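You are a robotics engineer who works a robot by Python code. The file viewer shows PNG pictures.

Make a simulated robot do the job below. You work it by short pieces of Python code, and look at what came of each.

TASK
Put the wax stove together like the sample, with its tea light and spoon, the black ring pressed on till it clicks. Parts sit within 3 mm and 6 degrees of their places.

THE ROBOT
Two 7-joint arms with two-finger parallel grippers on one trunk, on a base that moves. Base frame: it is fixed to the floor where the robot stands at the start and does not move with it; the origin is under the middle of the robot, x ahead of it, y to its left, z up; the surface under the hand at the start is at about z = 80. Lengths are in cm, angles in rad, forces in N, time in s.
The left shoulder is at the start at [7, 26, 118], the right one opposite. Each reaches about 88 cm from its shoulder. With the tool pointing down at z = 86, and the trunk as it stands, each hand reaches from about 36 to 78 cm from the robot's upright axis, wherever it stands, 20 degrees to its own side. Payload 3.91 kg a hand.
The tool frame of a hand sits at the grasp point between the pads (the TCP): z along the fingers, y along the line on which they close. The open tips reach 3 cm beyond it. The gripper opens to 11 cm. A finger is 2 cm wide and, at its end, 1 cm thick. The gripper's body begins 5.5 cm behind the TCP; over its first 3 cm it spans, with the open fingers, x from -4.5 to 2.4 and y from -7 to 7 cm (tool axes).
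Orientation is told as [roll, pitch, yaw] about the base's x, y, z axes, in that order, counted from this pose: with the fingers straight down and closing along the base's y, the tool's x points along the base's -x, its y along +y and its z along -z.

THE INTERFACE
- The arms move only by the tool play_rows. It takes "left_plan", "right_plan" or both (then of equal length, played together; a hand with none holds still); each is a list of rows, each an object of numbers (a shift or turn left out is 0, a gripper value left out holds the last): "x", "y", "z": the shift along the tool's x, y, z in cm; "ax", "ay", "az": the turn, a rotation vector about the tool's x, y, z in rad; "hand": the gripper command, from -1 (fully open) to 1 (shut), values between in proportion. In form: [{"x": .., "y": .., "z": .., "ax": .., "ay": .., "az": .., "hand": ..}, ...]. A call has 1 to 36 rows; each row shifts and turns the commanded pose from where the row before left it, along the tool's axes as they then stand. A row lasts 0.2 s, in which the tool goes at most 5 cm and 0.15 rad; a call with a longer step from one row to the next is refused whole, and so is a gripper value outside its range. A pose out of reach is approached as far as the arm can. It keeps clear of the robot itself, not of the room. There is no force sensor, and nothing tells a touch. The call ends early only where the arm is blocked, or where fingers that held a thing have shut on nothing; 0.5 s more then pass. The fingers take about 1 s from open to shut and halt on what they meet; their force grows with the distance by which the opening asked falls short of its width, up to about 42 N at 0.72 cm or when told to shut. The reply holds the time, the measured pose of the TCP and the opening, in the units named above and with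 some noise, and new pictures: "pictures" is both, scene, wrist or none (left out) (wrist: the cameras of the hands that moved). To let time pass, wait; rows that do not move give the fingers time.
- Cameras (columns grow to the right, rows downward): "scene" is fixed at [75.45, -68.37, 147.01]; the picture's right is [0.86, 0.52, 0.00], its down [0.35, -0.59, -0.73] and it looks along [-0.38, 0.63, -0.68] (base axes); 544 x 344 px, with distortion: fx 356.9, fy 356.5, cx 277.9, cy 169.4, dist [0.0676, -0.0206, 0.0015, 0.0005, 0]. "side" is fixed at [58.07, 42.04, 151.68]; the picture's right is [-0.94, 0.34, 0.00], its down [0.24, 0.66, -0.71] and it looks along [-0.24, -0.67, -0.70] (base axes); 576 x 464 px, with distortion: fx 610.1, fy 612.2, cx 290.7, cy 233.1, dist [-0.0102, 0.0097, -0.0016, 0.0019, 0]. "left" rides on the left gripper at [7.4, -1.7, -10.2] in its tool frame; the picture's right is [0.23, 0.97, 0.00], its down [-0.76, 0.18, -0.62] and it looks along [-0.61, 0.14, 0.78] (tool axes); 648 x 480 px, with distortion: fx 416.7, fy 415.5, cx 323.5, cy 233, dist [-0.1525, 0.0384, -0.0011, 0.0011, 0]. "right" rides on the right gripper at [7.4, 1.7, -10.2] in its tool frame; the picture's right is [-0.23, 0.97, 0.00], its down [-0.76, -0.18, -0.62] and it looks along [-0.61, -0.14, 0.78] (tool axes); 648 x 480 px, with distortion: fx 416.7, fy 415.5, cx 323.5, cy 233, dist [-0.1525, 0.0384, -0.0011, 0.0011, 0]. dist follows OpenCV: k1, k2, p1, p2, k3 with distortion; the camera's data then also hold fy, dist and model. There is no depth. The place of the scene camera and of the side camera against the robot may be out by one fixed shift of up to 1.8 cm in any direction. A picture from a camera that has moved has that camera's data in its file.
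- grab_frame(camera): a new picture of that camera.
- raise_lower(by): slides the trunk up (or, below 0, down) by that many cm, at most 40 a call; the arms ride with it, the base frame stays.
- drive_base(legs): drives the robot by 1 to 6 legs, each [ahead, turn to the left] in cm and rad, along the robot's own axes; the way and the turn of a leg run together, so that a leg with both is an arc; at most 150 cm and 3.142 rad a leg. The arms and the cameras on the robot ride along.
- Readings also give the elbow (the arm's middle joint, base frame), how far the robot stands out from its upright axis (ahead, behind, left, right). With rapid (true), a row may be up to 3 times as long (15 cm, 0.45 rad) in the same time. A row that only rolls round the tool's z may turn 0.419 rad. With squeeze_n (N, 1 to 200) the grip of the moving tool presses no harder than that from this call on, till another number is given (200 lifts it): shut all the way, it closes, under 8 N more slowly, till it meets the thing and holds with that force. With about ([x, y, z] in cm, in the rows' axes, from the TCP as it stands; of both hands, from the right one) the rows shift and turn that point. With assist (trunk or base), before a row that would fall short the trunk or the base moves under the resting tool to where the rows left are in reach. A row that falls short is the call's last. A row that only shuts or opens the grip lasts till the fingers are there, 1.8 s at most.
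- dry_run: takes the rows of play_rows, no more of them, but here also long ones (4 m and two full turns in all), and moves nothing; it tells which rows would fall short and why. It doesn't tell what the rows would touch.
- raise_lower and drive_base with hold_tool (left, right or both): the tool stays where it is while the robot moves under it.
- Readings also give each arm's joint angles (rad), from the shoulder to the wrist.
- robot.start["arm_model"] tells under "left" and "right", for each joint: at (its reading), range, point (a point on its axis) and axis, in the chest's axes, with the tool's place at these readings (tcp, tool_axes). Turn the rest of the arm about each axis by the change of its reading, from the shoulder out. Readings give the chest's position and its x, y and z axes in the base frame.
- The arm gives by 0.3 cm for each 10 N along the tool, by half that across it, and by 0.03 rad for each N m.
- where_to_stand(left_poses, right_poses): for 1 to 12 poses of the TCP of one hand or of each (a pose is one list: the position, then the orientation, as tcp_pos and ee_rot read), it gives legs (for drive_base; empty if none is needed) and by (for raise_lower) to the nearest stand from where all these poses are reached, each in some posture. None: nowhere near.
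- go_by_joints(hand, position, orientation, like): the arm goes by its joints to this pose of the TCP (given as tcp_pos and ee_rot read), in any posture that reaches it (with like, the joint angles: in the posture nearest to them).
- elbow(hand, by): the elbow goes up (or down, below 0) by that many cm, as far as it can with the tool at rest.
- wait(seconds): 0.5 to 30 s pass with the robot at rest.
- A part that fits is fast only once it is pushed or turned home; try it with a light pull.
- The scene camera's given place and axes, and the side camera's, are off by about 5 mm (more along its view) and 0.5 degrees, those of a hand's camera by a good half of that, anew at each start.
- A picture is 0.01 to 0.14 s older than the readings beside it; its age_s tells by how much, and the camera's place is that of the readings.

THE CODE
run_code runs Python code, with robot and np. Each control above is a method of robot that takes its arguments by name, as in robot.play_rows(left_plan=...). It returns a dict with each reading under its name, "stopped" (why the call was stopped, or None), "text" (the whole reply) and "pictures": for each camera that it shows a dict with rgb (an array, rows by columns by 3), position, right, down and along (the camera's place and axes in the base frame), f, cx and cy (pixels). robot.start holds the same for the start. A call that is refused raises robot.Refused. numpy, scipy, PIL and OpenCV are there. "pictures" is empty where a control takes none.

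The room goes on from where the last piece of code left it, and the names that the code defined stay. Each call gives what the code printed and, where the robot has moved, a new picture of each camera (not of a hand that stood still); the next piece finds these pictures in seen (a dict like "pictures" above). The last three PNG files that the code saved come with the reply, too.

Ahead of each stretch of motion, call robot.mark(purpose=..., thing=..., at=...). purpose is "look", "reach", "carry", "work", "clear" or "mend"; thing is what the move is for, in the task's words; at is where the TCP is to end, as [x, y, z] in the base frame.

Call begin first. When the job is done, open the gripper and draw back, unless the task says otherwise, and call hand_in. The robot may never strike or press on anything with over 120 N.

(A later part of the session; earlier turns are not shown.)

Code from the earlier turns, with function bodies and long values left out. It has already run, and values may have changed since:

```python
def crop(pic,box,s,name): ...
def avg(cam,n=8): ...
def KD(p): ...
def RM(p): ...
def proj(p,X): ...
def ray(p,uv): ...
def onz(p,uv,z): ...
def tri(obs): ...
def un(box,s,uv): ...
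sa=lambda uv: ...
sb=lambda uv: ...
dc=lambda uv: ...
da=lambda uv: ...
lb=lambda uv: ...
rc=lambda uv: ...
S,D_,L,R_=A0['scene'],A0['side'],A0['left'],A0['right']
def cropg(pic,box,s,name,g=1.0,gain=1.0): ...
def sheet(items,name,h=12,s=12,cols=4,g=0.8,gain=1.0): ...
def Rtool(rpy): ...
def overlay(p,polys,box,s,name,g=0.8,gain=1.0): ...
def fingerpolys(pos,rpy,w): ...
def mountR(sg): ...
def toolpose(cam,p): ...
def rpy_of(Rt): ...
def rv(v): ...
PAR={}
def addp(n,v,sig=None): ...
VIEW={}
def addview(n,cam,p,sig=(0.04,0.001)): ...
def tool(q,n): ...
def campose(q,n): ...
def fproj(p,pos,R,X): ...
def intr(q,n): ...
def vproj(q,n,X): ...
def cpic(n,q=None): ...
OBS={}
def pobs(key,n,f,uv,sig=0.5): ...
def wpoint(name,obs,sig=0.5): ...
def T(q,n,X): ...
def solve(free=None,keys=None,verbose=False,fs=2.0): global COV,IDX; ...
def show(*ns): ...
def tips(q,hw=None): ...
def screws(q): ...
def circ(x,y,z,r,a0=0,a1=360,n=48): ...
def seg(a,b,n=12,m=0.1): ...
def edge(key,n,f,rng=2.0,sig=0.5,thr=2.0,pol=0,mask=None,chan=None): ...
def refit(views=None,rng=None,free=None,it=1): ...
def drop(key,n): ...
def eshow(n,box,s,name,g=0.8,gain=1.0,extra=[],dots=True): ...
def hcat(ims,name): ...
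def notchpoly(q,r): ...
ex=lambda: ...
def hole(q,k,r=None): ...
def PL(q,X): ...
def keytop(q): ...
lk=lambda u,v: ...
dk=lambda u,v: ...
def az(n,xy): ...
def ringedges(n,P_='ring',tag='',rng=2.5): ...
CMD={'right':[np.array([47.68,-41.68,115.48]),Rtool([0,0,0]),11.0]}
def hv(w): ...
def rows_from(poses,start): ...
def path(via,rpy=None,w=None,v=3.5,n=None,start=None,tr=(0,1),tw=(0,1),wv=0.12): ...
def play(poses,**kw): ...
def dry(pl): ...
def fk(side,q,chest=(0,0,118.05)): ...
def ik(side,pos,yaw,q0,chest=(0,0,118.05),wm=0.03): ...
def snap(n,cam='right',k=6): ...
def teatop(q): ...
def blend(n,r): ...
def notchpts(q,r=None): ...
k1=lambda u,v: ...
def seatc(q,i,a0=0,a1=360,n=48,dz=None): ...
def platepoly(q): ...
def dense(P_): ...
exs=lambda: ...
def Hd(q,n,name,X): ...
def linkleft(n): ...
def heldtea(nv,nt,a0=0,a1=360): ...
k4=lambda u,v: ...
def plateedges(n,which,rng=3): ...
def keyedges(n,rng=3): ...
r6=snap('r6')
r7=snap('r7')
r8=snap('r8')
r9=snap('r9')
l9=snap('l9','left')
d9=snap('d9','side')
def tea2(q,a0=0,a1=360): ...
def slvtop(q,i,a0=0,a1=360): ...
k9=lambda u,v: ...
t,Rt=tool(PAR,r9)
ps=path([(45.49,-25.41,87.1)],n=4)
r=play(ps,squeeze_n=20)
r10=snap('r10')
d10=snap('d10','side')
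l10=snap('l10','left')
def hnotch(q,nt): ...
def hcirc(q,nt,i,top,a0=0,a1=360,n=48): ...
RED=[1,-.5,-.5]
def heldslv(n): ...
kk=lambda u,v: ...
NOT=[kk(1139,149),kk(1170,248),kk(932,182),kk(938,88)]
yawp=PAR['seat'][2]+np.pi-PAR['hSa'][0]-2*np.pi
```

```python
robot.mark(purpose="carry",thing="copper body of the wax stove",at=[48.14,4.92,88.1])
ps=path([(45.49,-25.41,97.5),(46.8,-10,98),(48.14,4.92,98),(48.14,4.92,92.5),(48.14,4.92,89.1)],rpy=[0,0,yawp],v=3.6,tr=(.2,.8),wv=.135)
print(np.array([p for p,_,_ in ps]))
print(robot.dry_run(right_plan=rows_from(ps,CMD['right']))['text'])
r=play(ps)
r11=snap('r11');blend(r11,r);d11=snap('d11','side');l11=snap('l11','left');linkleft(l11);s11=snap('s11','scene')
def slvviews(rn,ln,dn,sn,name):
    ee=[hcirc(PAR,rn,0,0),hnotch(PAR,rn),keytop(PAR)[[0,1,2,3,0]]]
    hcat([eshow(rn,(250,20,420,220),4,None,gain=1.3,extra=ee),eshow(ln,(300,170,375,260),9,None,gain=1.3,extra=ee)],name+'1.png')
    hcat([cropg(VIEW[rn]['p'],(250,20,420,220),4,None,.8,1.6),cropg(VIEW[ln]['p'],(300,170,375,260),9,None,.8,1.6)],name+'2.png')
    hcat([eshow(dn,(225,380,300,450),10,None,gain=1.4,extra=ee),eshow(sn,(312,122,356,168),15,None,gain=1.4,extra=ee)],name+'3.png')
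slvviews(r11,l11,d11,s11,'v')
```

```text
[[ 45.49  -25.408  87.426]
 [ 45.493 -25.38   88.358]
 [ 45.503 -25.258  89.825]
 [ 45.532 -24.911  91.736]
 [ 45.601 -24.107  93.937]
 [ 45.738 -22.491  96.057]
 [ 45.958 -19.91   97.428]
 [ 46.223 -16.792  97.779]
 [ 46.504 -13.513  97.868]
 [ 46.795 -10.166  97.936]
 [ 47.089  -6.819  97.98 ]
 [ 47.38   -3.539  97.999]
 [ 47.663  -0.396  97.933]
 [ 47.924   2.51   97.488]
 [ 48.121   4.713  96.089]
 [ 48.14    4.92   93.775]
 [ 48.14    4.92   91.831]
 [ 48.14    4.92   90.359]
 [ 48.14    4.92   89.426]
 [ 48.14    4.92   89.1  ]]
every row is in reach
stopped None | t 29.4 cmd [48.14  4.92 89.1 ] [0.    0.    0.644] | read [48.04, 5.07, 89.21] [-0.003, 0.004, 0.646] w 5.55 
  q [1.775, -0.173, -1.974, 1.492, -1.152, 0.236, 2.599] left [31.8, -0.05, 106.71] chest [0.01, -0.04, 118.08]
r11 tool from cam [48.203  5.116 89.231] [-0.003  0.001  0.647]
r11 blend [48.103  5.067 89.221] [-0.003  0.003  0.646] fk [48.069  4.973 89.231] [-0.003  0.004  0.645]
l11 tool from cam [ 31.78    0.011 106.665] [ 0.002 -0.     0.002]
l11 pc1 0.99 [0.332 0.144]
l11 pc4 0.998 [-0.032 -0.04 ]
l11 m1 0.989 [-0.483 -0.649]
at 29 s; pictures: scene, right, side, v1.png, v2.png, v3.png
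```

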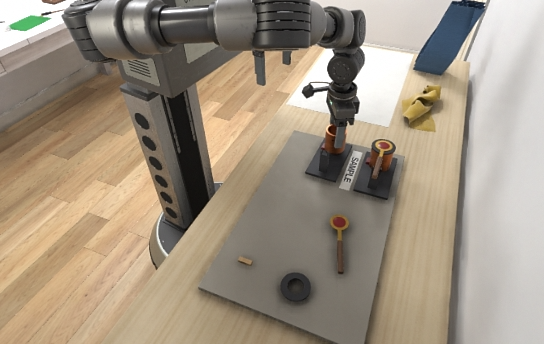

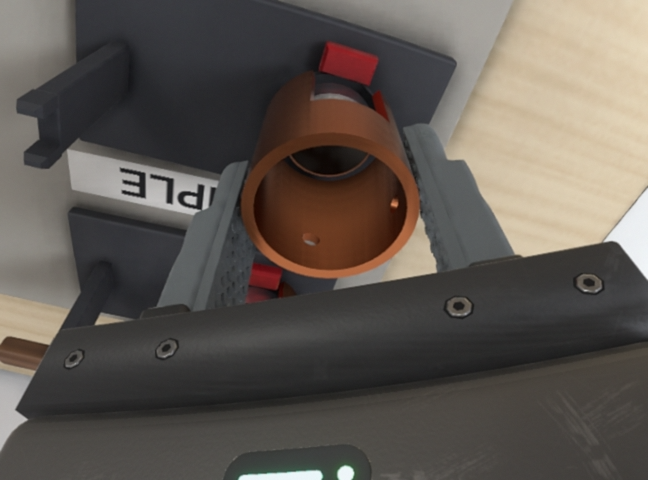

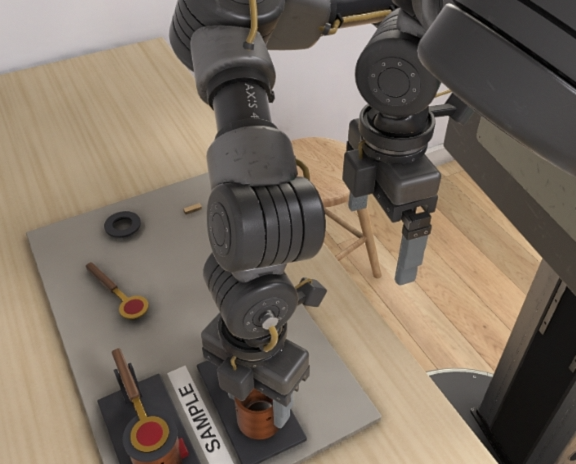

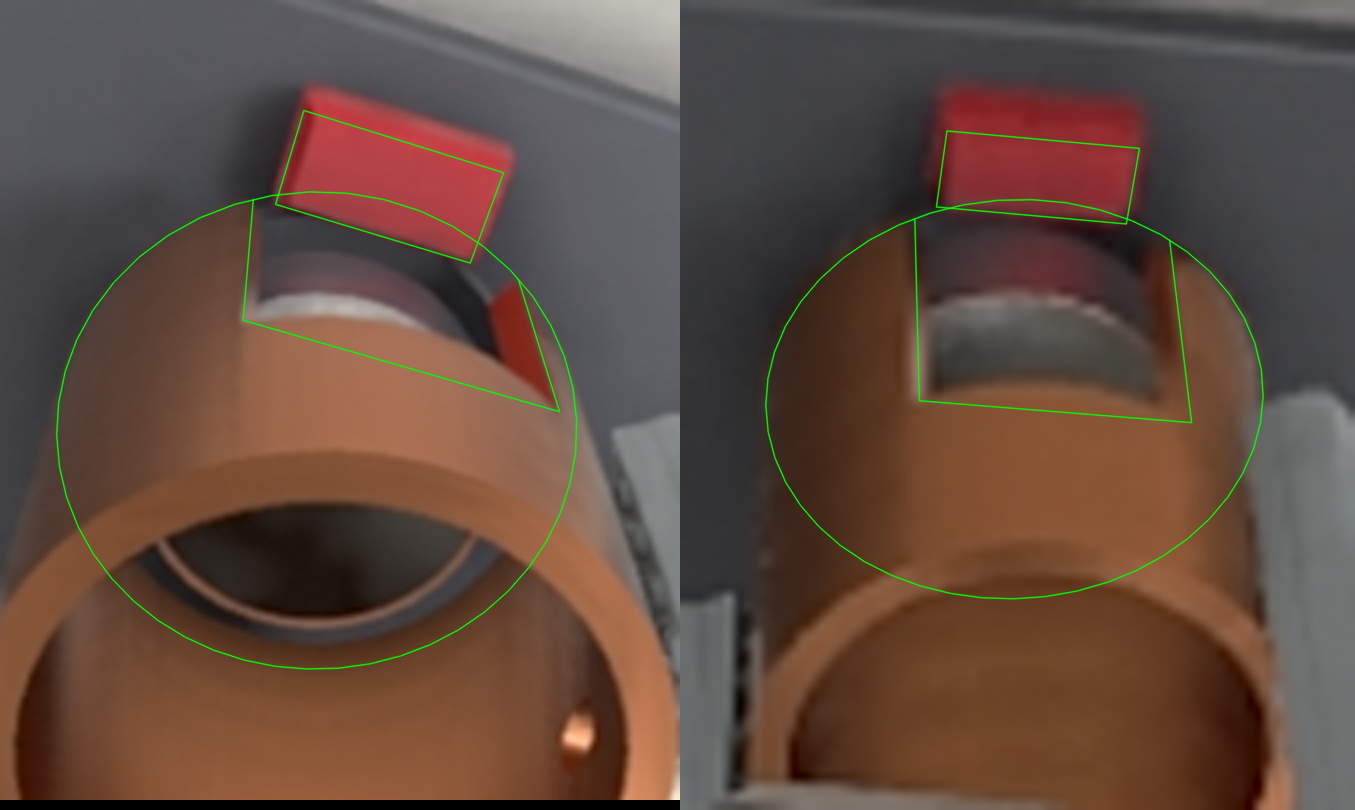

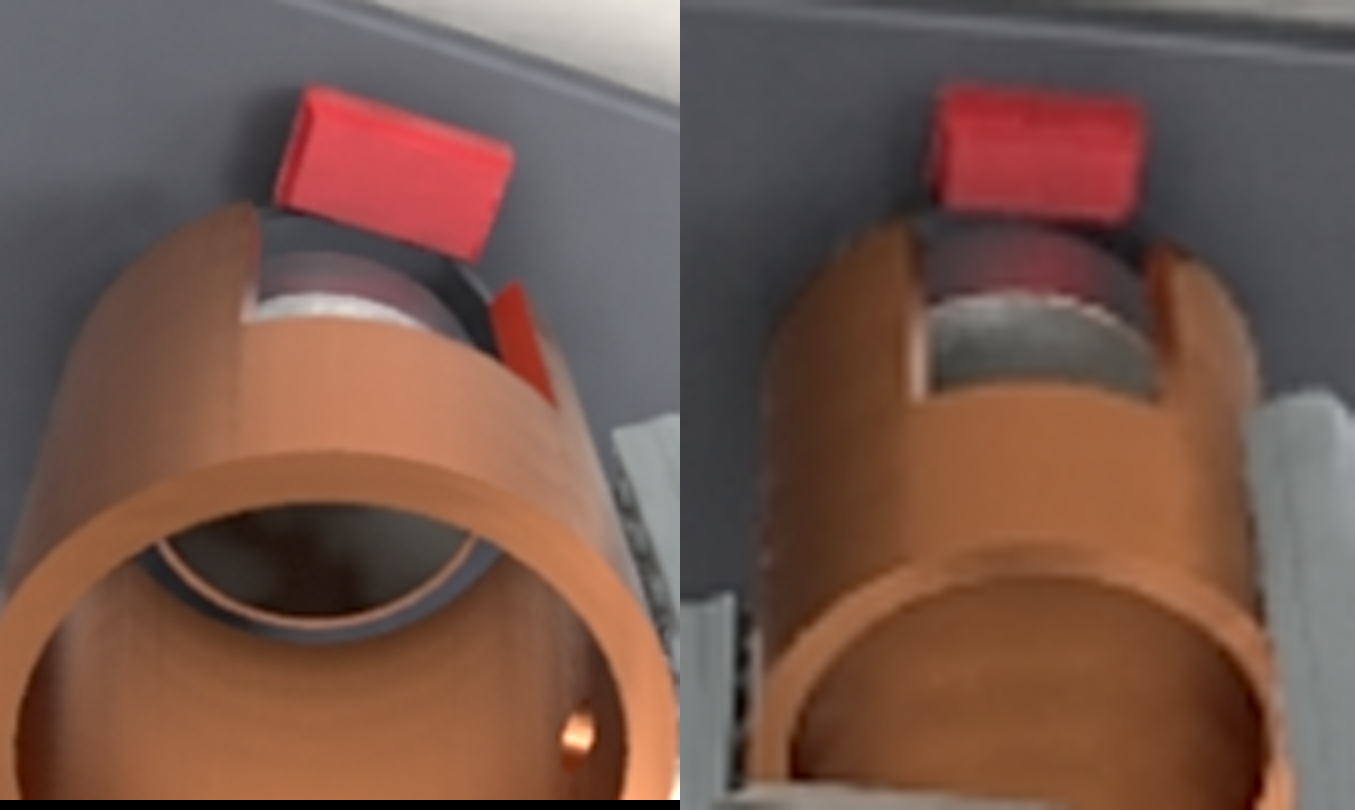

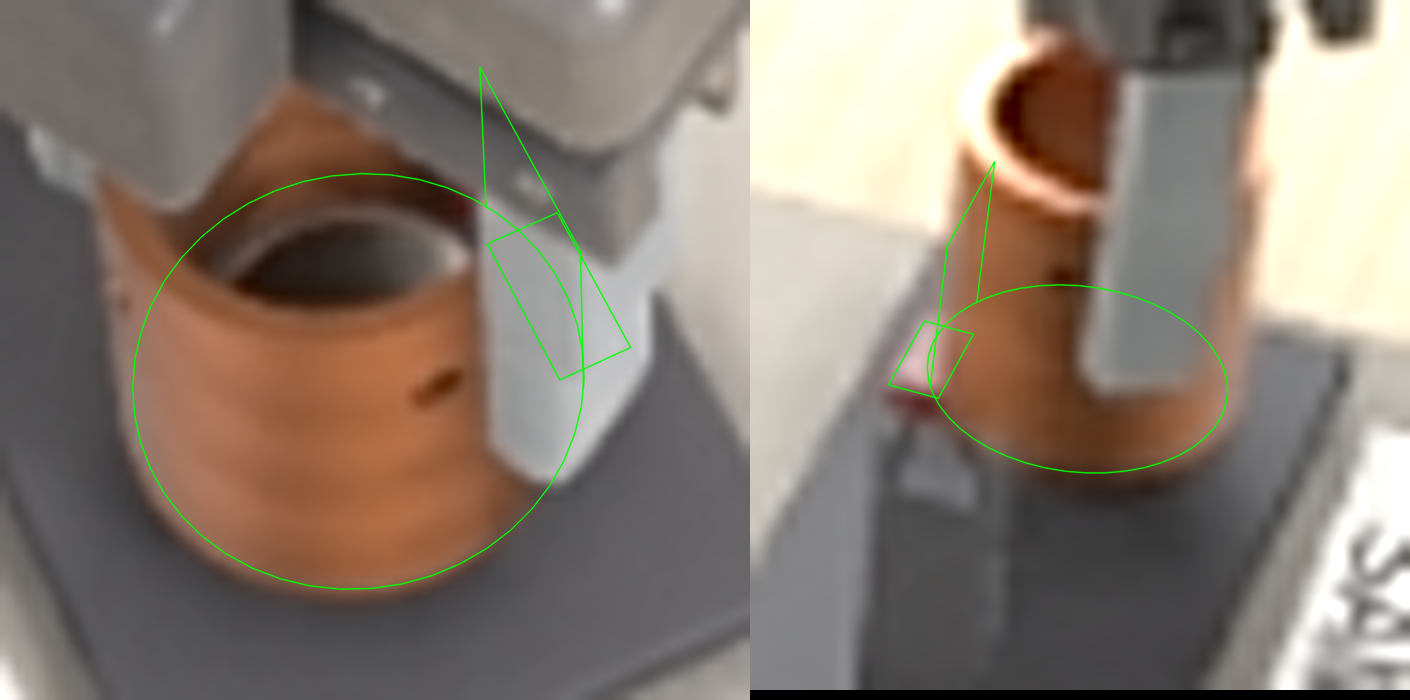

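```python
def slvfit(rn,ln,dn,sn,low=False):
    edge('hso',rn,lambda q:hcirc(q,rn,0,1),3);edge('hsi',rn,lambda q:hcirc(q,rn,1,1),3)
    plateedges(rn,{1:(.05,.35),2:(.6,.95)},4);keyedges(rn,4)
    edge('tea2',rn,lambda q:tea2(q,-5,70),4,pol=1)
    edge('hsi',ln,lambda q:hcirc(q,rn,1,1,70,230,30),2.5,pol=-1)
    edge('hsb',ln,lambda q:hcirc(q,rn,0,0,185,230,10),2.5,chan=[1,0,0],pol=1)
    edge('hsb2',ln,lambda q:hcirc(q,rn,0,0,85,118,8),2.5,chan=[1,0,0],pol=1)
    edge('hsb',dn,lambda q:hcirc(q,rn,0,0,-35,75,24),2.5,chan=[1,0,0],pol=1)
    edge('hsi',dn,lambda q:hcirc(q,rn,1,1,10,80,12),2.5,chan=[1,0,0],pol=-1)
    edge('hsb',sn,lambda q:hcirc(q,rn,0,0,215,320,14),2.,chan=[1,0,0],pol=1)
    refit(views=[rn,ln,dn,sn],it=2,free=['d_'+rn,'d_'+ln]);refit(views=[rn,ln,dn,sn],rng=2)
    show('d_'+rn,'hS','seat','tea2')
    b=Hd(PAR,rn,'hS',[[0,0,0],[0,0,6]]);N=hnotch(PAR,rn);v=N[3]-N[0]
    print('bottom',b[0],'top',b[1],'off',b[0,:2]-PAR['seat'][:2],'notch yaw err',np.degrees(np.arctan2(v[0],-v[1])-PAR['seat'][2]))
slvfit(r11,l11,d11,s11)
slvviews(r11,l11,d11,s11,'v')
```

```text
d_r11 [ 0.04  -0.032 -0.066  0.001 -0.     0.   ] +- [0.018 0.017 0.021 0.001 0.001 0.001]
hS [ 0.052 -0.009  6.028 -0.     0.002  0.   ] +- [0.029 0.012 0.084 0.001 0.001 0.   ]
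seat [48.094  4.917  0.121] +- [0.028 0.024 0.002]
tea2 [48.051  4.954 83.766 -0.002 -0.001] +- [0.029 0.024 0.086 0.005 0.005]
bottom [48.107  4.975 83.128] top [48.115  5.005 89.128] off [0.013 0.058] notch yaw err 0.10706515376424801
at 29 s; pictures: v1.png, v2.png, v3.png
```

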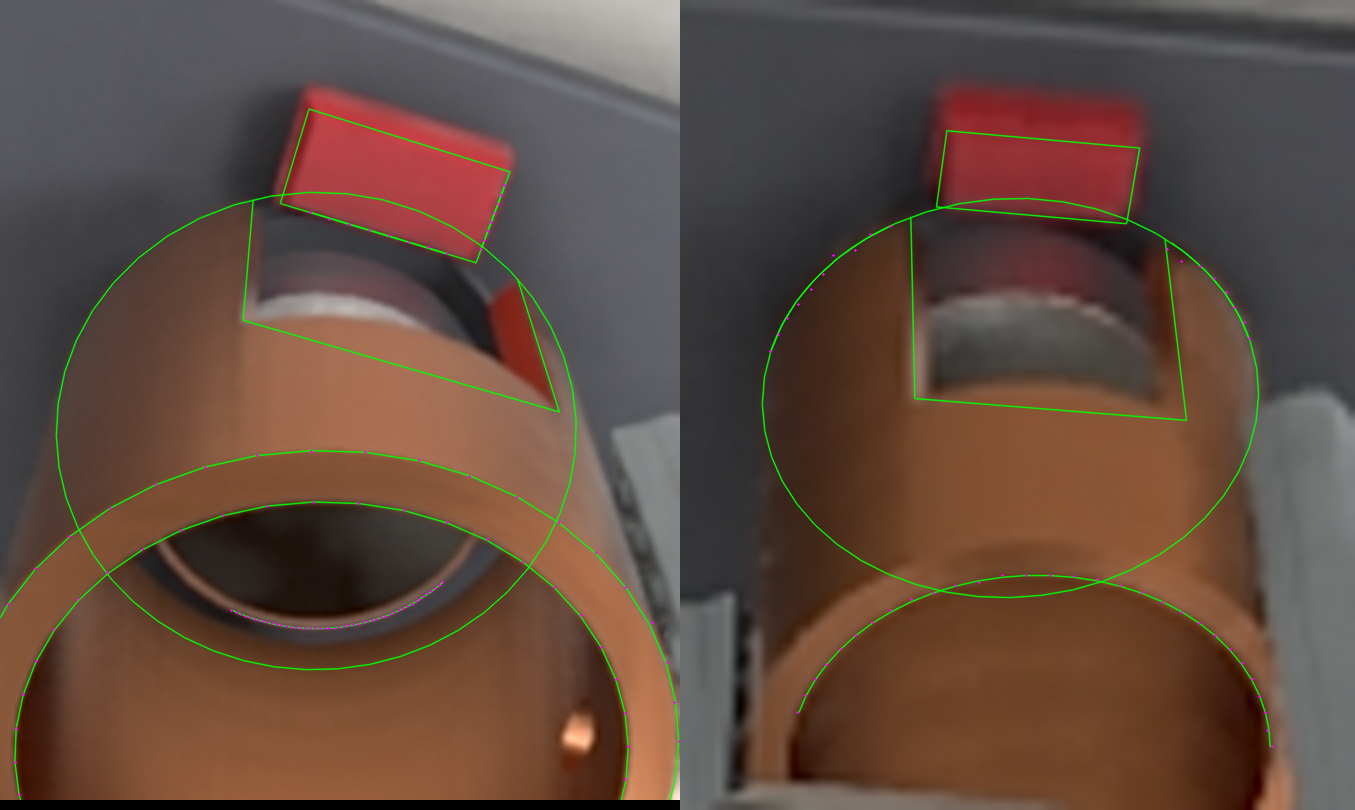

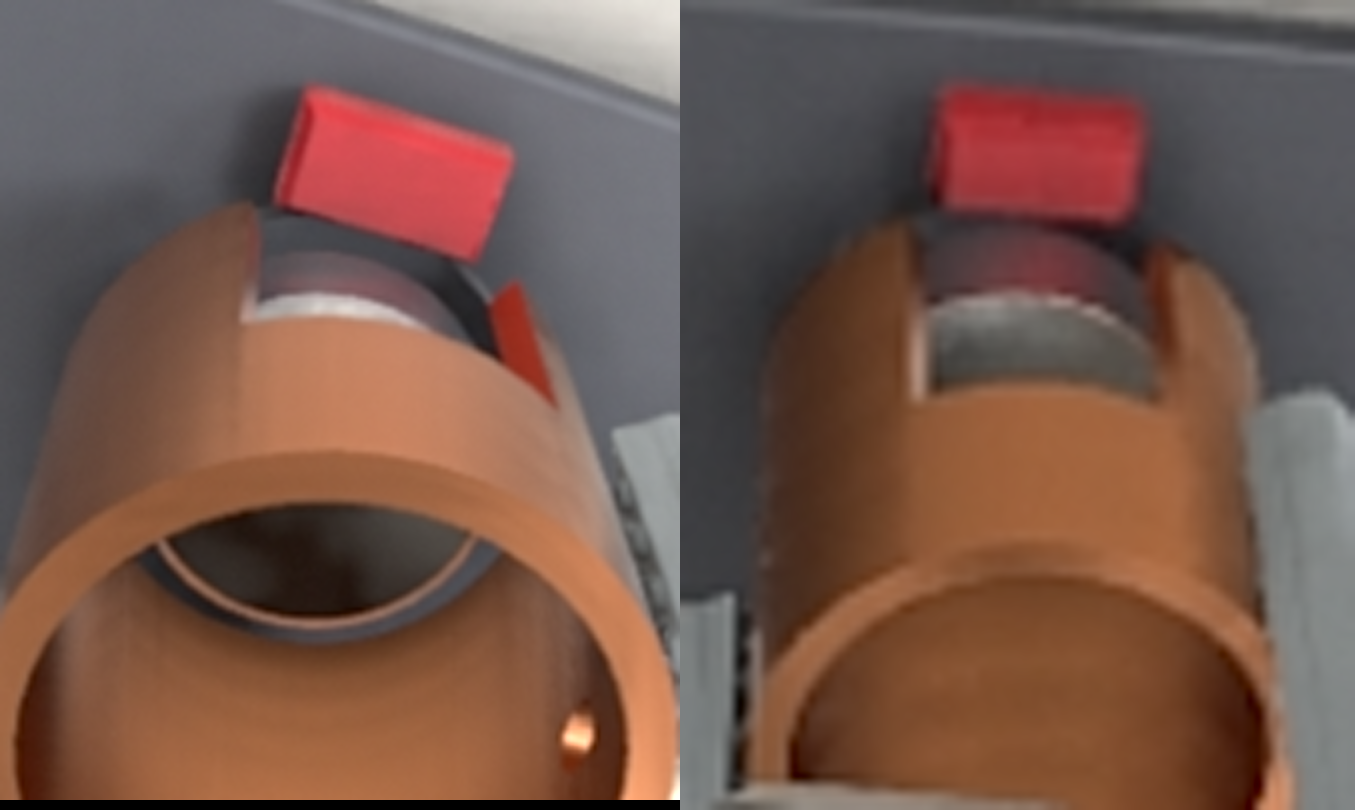

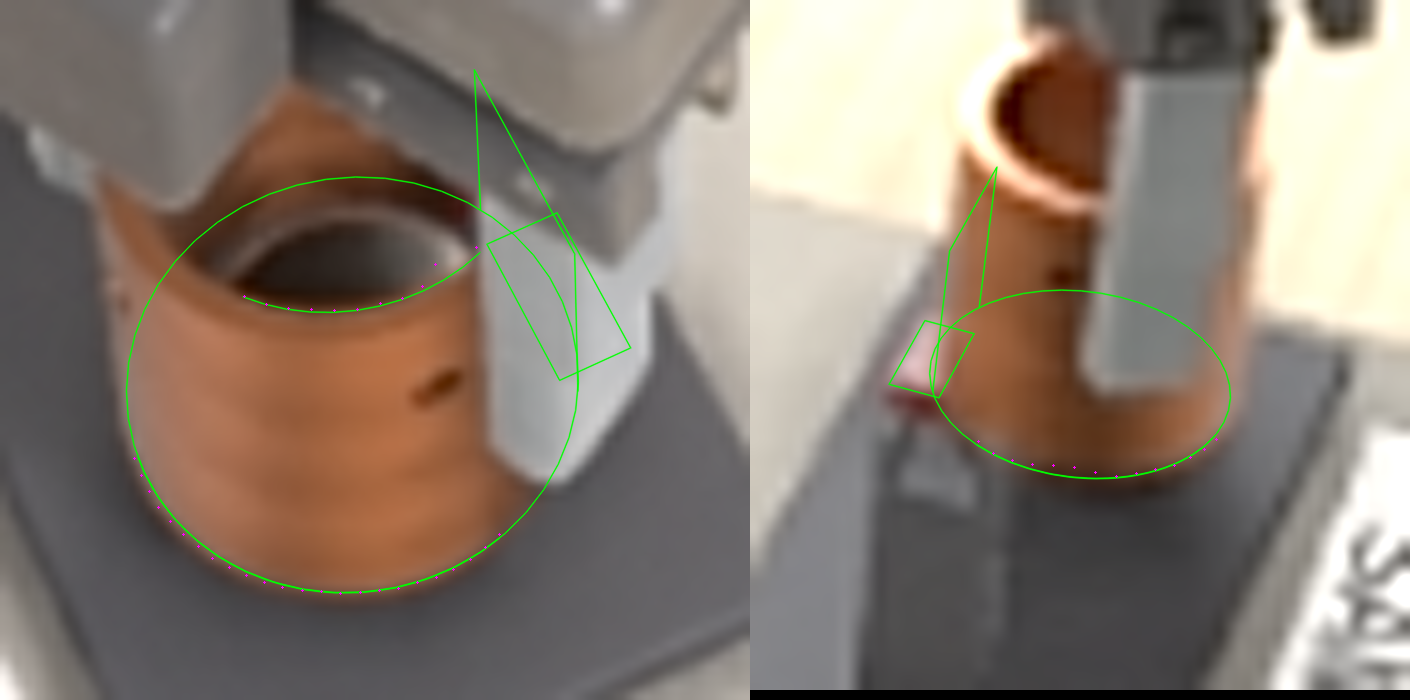

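```python
R_c=CMD['right'][1]
r=play([(np.array(p),R_c,None) for p in[(48.12,4.875,88.9),(48.12,4.875,88.65),(48.12,4.875,88.42),(48.12,4.875,88.22)]])
r12=snap('r12');blend(r12,r);d12=snap('d12','side');l12=snap('l12','left');linkleft(l12);s12=snap('s12','scene')
slvfit(r12,l12,d12,s12)
slvviews(r12,l12,d12,s12,'v')
```

```text
stopped None | t 31.0 cmd [48.12   4.875 88.22 ] [0.    0.    0.644] | read [48.13, 4.95, 88.18] [-0.003, 0.002, 0.646] w 5.55 
  q [1.759, -0.175, -1.983, 1.487, -1.145, 0.22, 2.595] left [31.8, -0.04, 106.7] chest [0.01, -0.03, 118.08]
r12 tool from cam [48.286  5.043 88.372] [-0.004  0.001  0.647]
r12 blend [48.176  4.983 88.289] [-0.003  0.001  0.647] fk [48.088  4.953 88.391] [-0.004  0.001  0.647]
l12 tool from cam [ 31.779   0.02  106.665] [ 0.002 -0.     0.002]
l12 pc1 0.991 [0.276 0.134]
l12 pc4 0.999 [-0.039 -0.02 ]
l12 m1 0.989 [-0.439 -0.705]
d_r12 [-0.031  0.017 -0.018  0.001 -0.     0.   ] +- [0.016 0.016 0.019 0.001 0.001 0.001]
hS [ 0.052 -0.011  6.02  -0.001  0.001  0.   ] +- [0.028 0.012 0.084 0.001 0.001 0.   ]
seat [48.093  4.911  0.121] +- [0.028 0.023 0.002]
tea2 [48.051  4.949 83.777 -0.002 -0.002] +- [0.028 0.023 0.086 0.005 0.005]
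bottom [48.119  4.943 82.251] top [48.115  4.968 88.251] off [0.026 0.032] notch yaw err 0.11161207367982204
at 31 s; pictures: scene, right, side, v1.png, v2.png, v3.png
```

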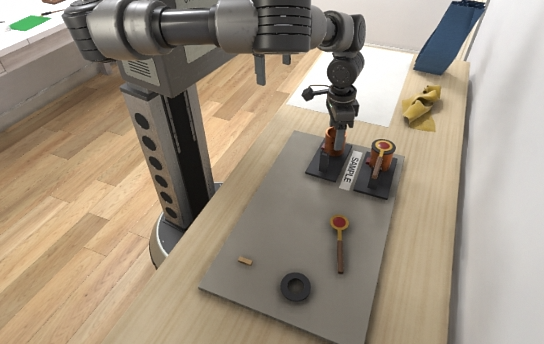

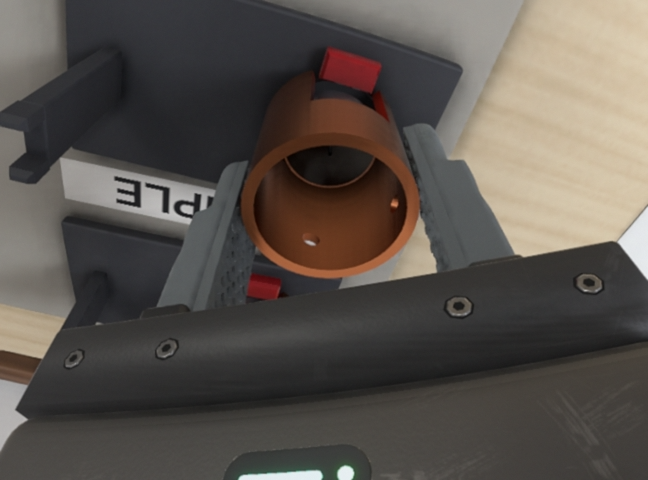

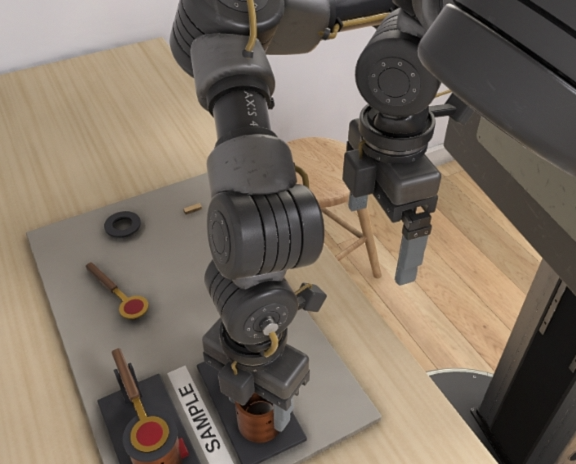

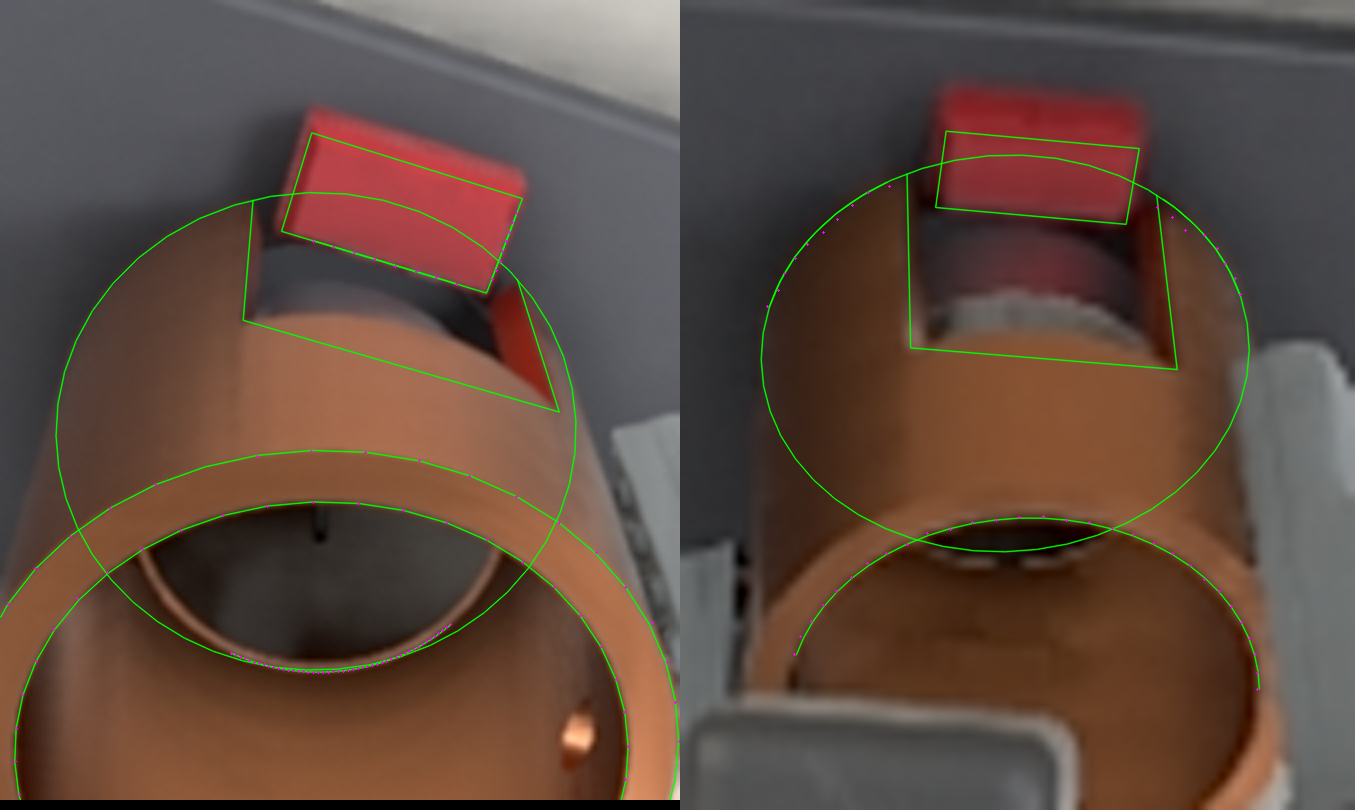

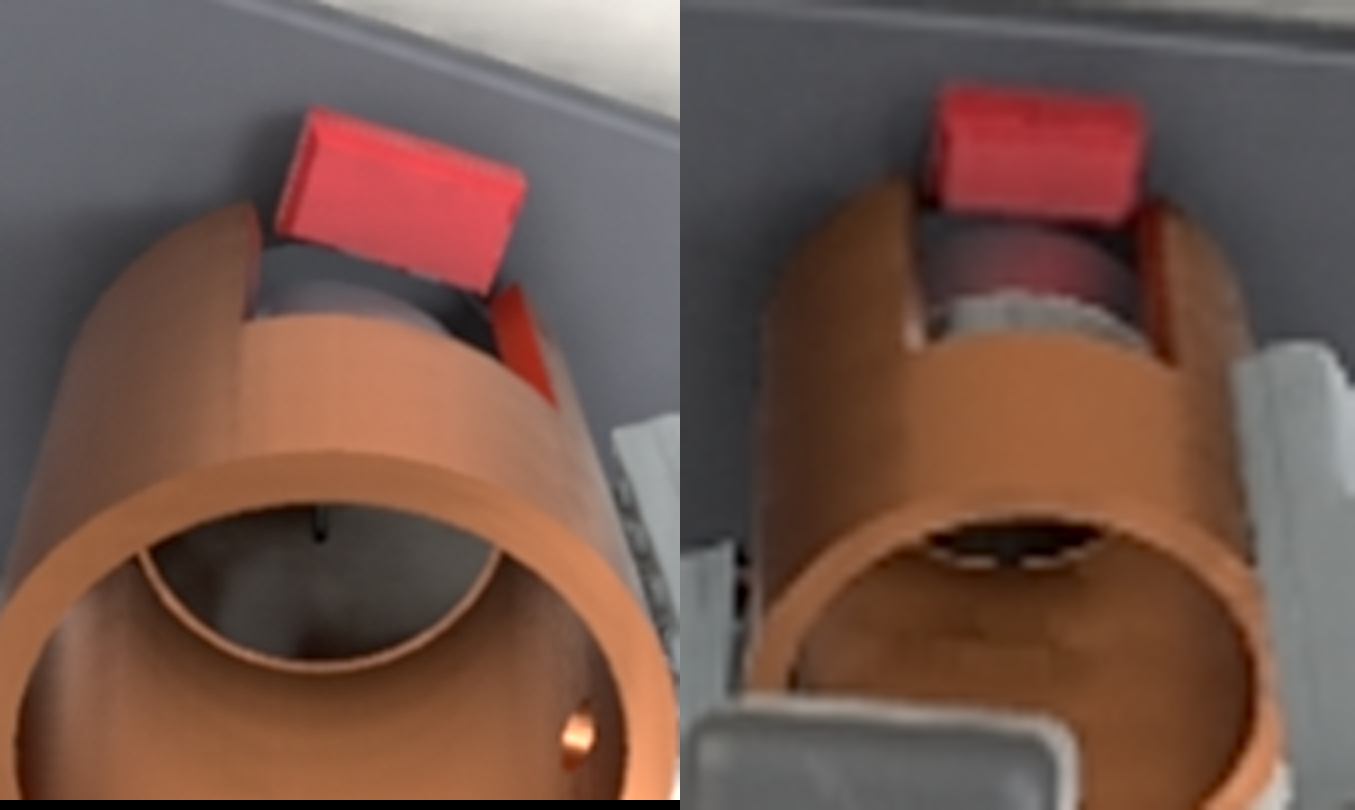

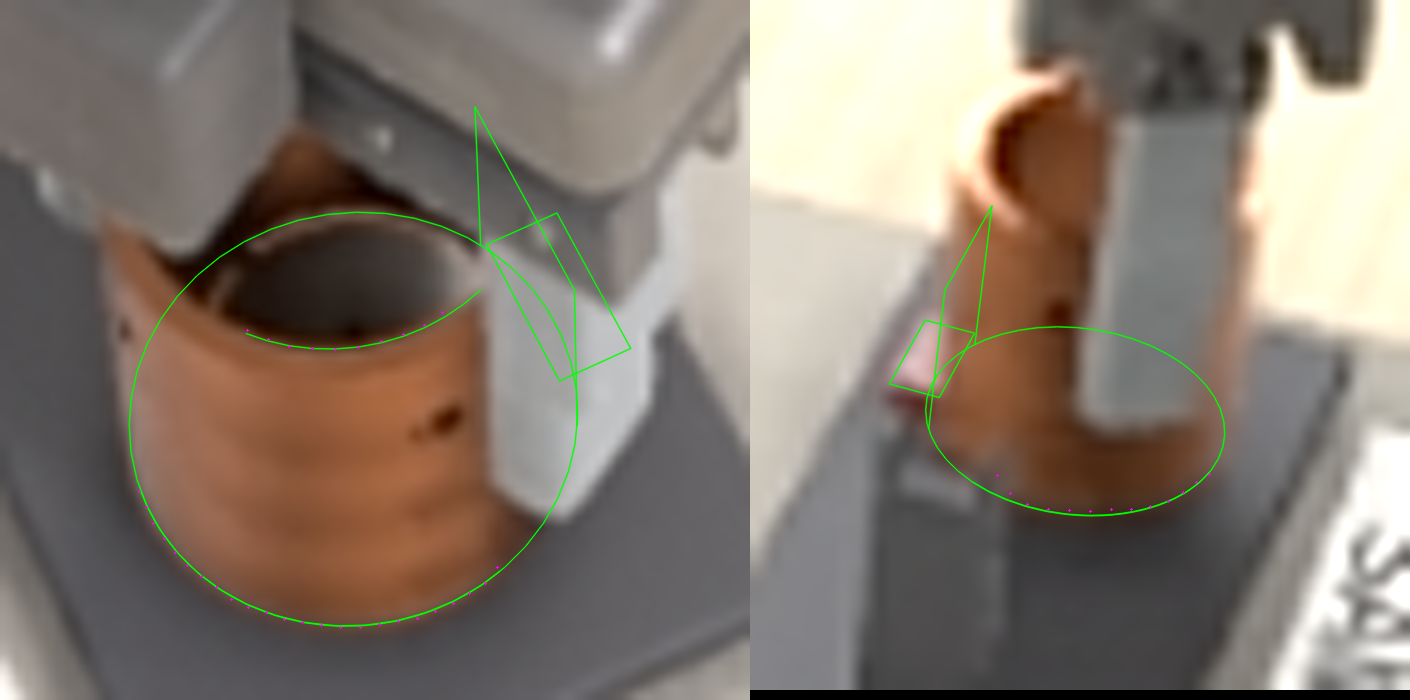

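```python
r=play([(np.array(p),R_c,None) for p in[(48.11,4.86,88.05),(48.11,4.85,87.92)]])
r13=snap('r13');blend(r13,r);d13=snap('d13','side');l13=snap('l13','left');linkleft(l13);s13=snap('s13','scene')
slvfit(r13,l13,d13,s13)
show('ring','ringD','ringT','zmat','spn','spnD','psam','psamend','pspend','fin')
cropg(VIEW[r11]['p'],(0,20,160,200),7,'a.png',.8,2)
cropg(D_,(90,335,200,464),9,'b.png',.8,1.5);
```

```text
stopped None | t 31.6 cmd [48.11  4.85 87.92] [0.    0.    0.644] | read [48.1, 4.91, 88.05] [-0.002, -0.001, 0.648] w 5.55 
  q [1.754, -0.171, -1.984, 1.489, -1.143, 0.215, 2.594] left [31.79, -0.04, 106.71] chest [-0.01, -0.02, 118.09]
r13 tool from cam [48.287  4.953 88.183] [-0.001 -0.     0.644]
r13 blend [48.165  4.909 88.121] [-0.002 -0.     0.646] fk [48.095  4.83  88.172] [-0.002  0.001  0.646]
l13 tool from cam [ 31.762   0.029 106.676] [ 0.001 -0.     0.002]
l13 pc1 0.99 [0.291 0.102]
l13 pc4 0.996 [-0.218 -0.08 ]
l13 m1 0.991 [-0.812 -0.605]
d_r13 [-0.022  0.006 -0.042  0.    -0.001  0.001] +- [0.016 0.015 0.018 0.001 0.001 0.001]
hS [ 0.054 -0.012  6.009 -0.001  0.001  0.   ] +- [0.028 0.012 0.084 0.001 0.001 0.   ]
seat [48.091  4.907  0.121] +- [0.027 0.022 0.002]
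tea2 [48.05   4.946 83.792 -0.001 -0.003] +- [0.028 0.022 0.086 0.005 0.004]
bottom [48.118  4.868 82.07 ] top [48.109  4.88  88.07 ] off [ 0.027 -0.039] notch yaw err 0.10844361393166889
ring [ 58.897 -36.865  81.999] +- [0.027 0.03  0.087]
ringD [2.983 1.646] +- [0.005 0.005]
ringT [0.398] +- [0.011]
zmat [81.12] +- [0.085]
spn [ 59.955 -18.252  82.483] +- [0.025 0.028 0.086]
spnD [2.101 1.459] +- [0.004 0.004]
psam [60.957  5.686 88.756] +- [0.059 0.081 0.146]
psamend [62.916 -6.692 88.858] +- [0.11  0.171 0.22 ]
pspend [ 65.163 -29.486  81.908] +- [0.103 0.1   0.179]
fin [0.959 5.532 3.08  0.015] +- [0.01  0.026 0.08  0.026]
at 32 s; pictures: scene, side, a.png, b.png
```

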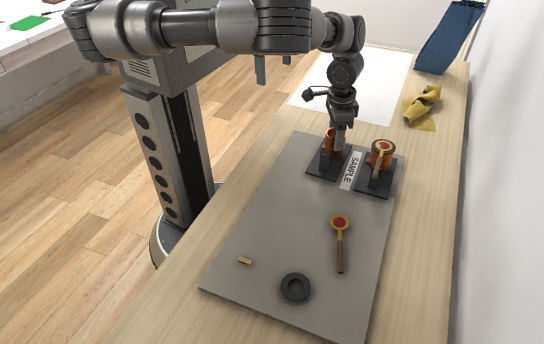

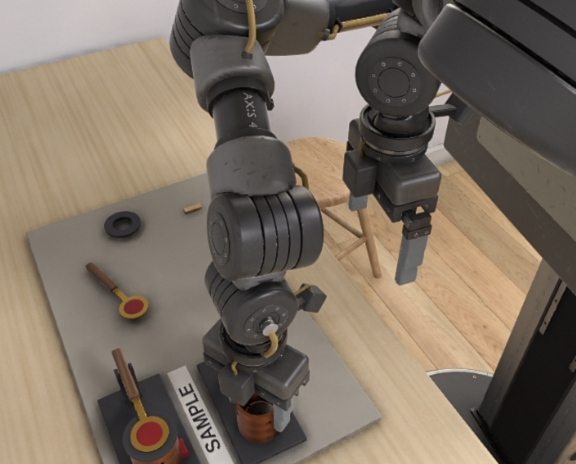

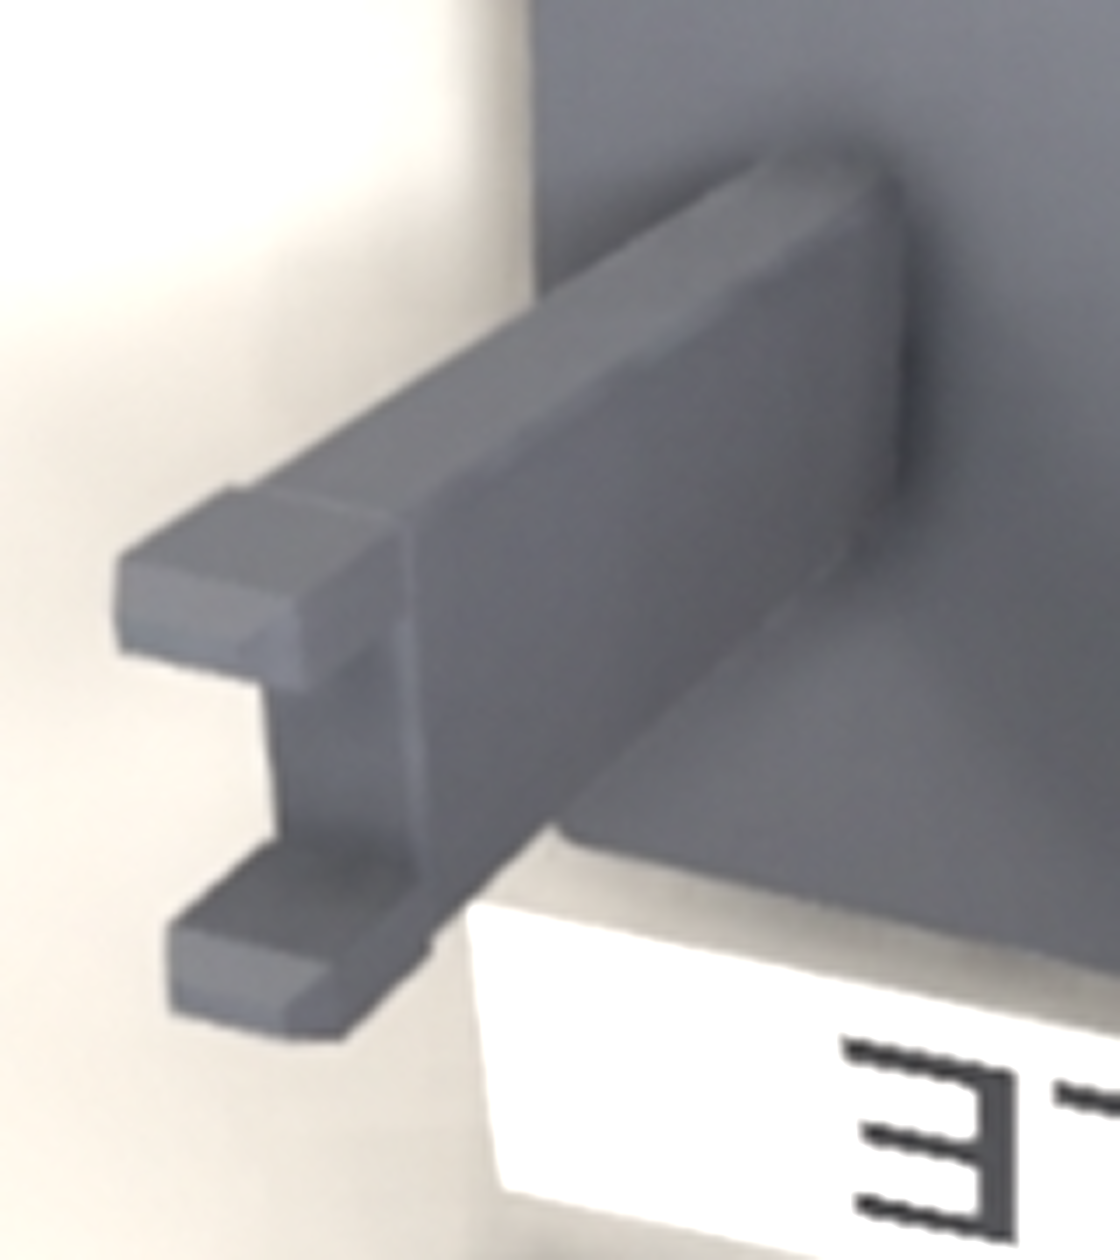

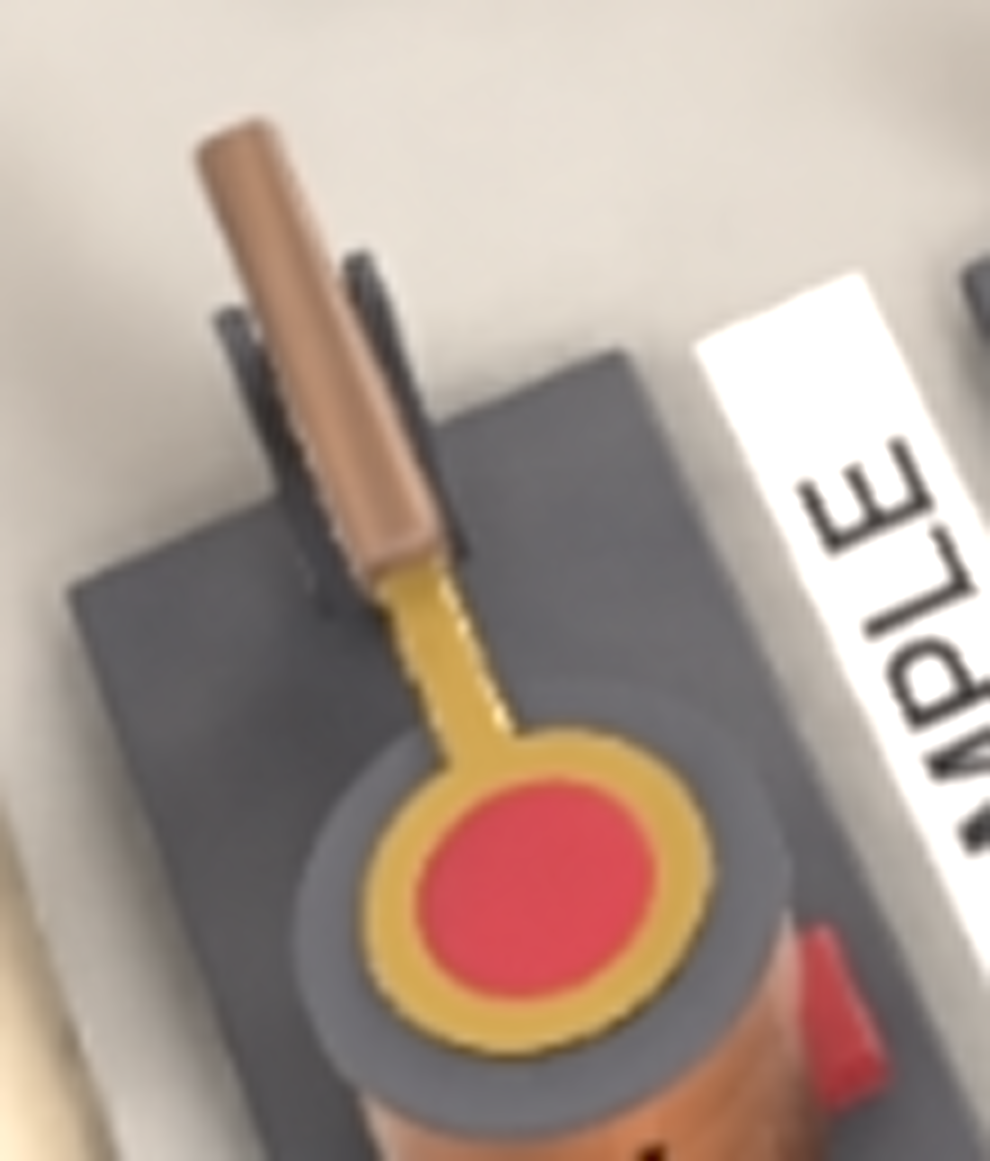

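```python
robot.mark(purpose="clear",thing="copper body of the wax stove",at=[48.11,4.85,92])
r=play([(CMD['right'][0],R_c,7.7)])
r14=snap('r14');blend(r14,r)
x,y,_=PAR['ring']
robot.mark(purpose="reach",thing="black ring",at=[float(x),float(y),84.5])
ps=path([(48.11,4.85,91.5),(48.11,4.85,96),(53,-16,95),(x,y,92),(x,y,85.9)],v=4.2)
print(np.array([p for p,_,_ in ps]))
print(robot.dry_run(right_plan=rows_from(ps,CMD['right']))['text'])
r=play(ps)
r15=snap('r15');blend(r15,r);d15=snap('d15','side');l15=snap('l15','left');linkleft(l15);s15=snap('s15','scene')
addp('slv2',[48.11,4.87,88.07],1)
def slv2(q,i,a0=0,a1=360,n=48,dz=0): x,y,z=q['slv2'];return circ(x,y,z-dz*q['slvD'][2],q['slvD'][i],a0,a1,n)
for n in(r14,d15,l15,s15):
    edge('s2i',n,lambda q:slv2(q,1),3 if n==r14 else 1.6,pol=-1)
    a=az(n,PAR['slv2']);edge('s2o',n,lambda q,a=a:slv2(q,0,a+80,a+280,30),3 if n==r14 else 1.6)
drop('s2o',s15)
plateedges(r14,{1:(.05,.35),2:(.6,.95)},4);keyedges(r14,4);edge('tea2',r14,lambda q:tea2(q,-5,70),4,pol=1)
ringedges(r15,rng=4);drop('ringb',r15)
edge('ringn',r15,lambda q,a=az(r15,PAR['ring']):circ(*q['ring'],q['ringD'][0],a-60,a+60,20),3,pol=1,thr=.7)
refit(views=[r14,r15,d15,l15,s15],it=2)
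show('slv2','tea2','ring','ringD','d_r15','zmat')
t,Rt=tool(PAR,r15);print('ring top in tool',Rt.T@(PAR['ring']-t),t)
hcat([eshow(r15,(230,70,430,240),4,None,gain=1.5),cropg(VIEW[r15]['p'],(230,70,430,240),4,None,.8,2)],'a.png')
hcat([eshow(l15,(300,170,380,290),7,None,gain=1.3),eshow(d15,(220,365,300,450),9,None,gain=1.3)],'b.png')
```

```text
stopped None | t 32.4 cmd [48.11  4.85 87.92] [0.    0.    0.644] | read [48.11, 4.84, 87.84] [0.0, -0.001, 0.648] w 7.67 
  q [1.751, -0.169, -1.984, 1.487, -1.14, 0.211, 2.594] left [31.77, -0.05, 106.71] chest [-0.02, -0.03, 118.08]
r14 tool from cam [48.142  4.893 87.991] [ 0.001 -0.002  0.646]
r14 blend [48.139  4.861 87.94 ] [ 0.    -0.002  0.646] fk [48.2    4.854 88.074] [ 0.    -0.003  0.643]
[[ 48.11    4.85   88.307]
 [ 48.11    4.85   89.414]
 [ 48.11    4.85   91.162]
 [ 48.11    4.85   93.47 ]
 [ 48.537   3.029  95.15 ]
 [ 49.259  -0.047  95.542]
 [ 50.06   -3.463  95.575]
 [ 50.917  -7.109  95.421]
 [ 51.837 -10.901  95.179]
 [ 52.806 -14.758  94.866]
 [ 53.806 -18.601  94.485]
 [ 54.815 -22.352  94.048]
 [ 55.808 -25.935  93.571]
 [ 56.748 -29.26   92.963]
 [ 57.574 -32.184  92.008]
 [ 58.234 -34.519  90.651]
 [ 58.662 -36.033  88.978]
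 [ 58.849 -36.696  87.38 ]
 [ 58.894 -36.854  86.287]
 [ 58.897 -36.865  85.9  ]]
every row is in reach
stopped None | t 36.8 cmd [ 58.897 -36.865  85.9  ] [0.    0.    0.644] | read [58.84, -36.96, 85.79] [0.0, -0.001, 0.648] w 7.67 
  q [1.752, 0.625, -2.182, 1.386, -1.098, 0.234, 1.696] left [31.78, -0.07, 106.72] chest [-0.01, -0.06, 118.08]
r15 tool from cam [ 58.826 -36.835  85.958] [ 0.001 -0.001  0.647]
r15 blend [ 58.839 -36.901  85.891] [ 0.    -0.001  0.647] fk [ 58.86  -36.886  86.004] [-0.     0.     0.647]
l15 tool from cam [ 31.763   0.002 106.678] [ 0.002 -0.001  0.002]
l15 pc1 0.98 [ 0.504 -0.034]
l15 pc4 0.996 [ 0.027 -0.052]
l15 m1 0.807 [-0.208 -0.685]
slv2 [48.094  4.838 88.07 ] +- [0.027 0.021 0.084]
tea2 [48.052  4.948 83.781  0.    -0.003] +- [0.027 0.021 0.085 0.005 0.004]
ring [ 58.893 -36.869  81.977] +- [0.026 0.026 0.086]
ringD [2.982 1.644] +- [0.005 0.005]
d_r15 [ 0.022  0.026  0.037  0.    -0.    -0.   ] +- [0.023 0.022 0.025 0.001 0.001 0.001]
zmat [81.096] +- [0.084]
ring top in tool [-0.026 -0.015  3.951] [ 58.861 -36.875  85.929]
at 37 s; pictures: scene, right, side, a.png, b.png
```

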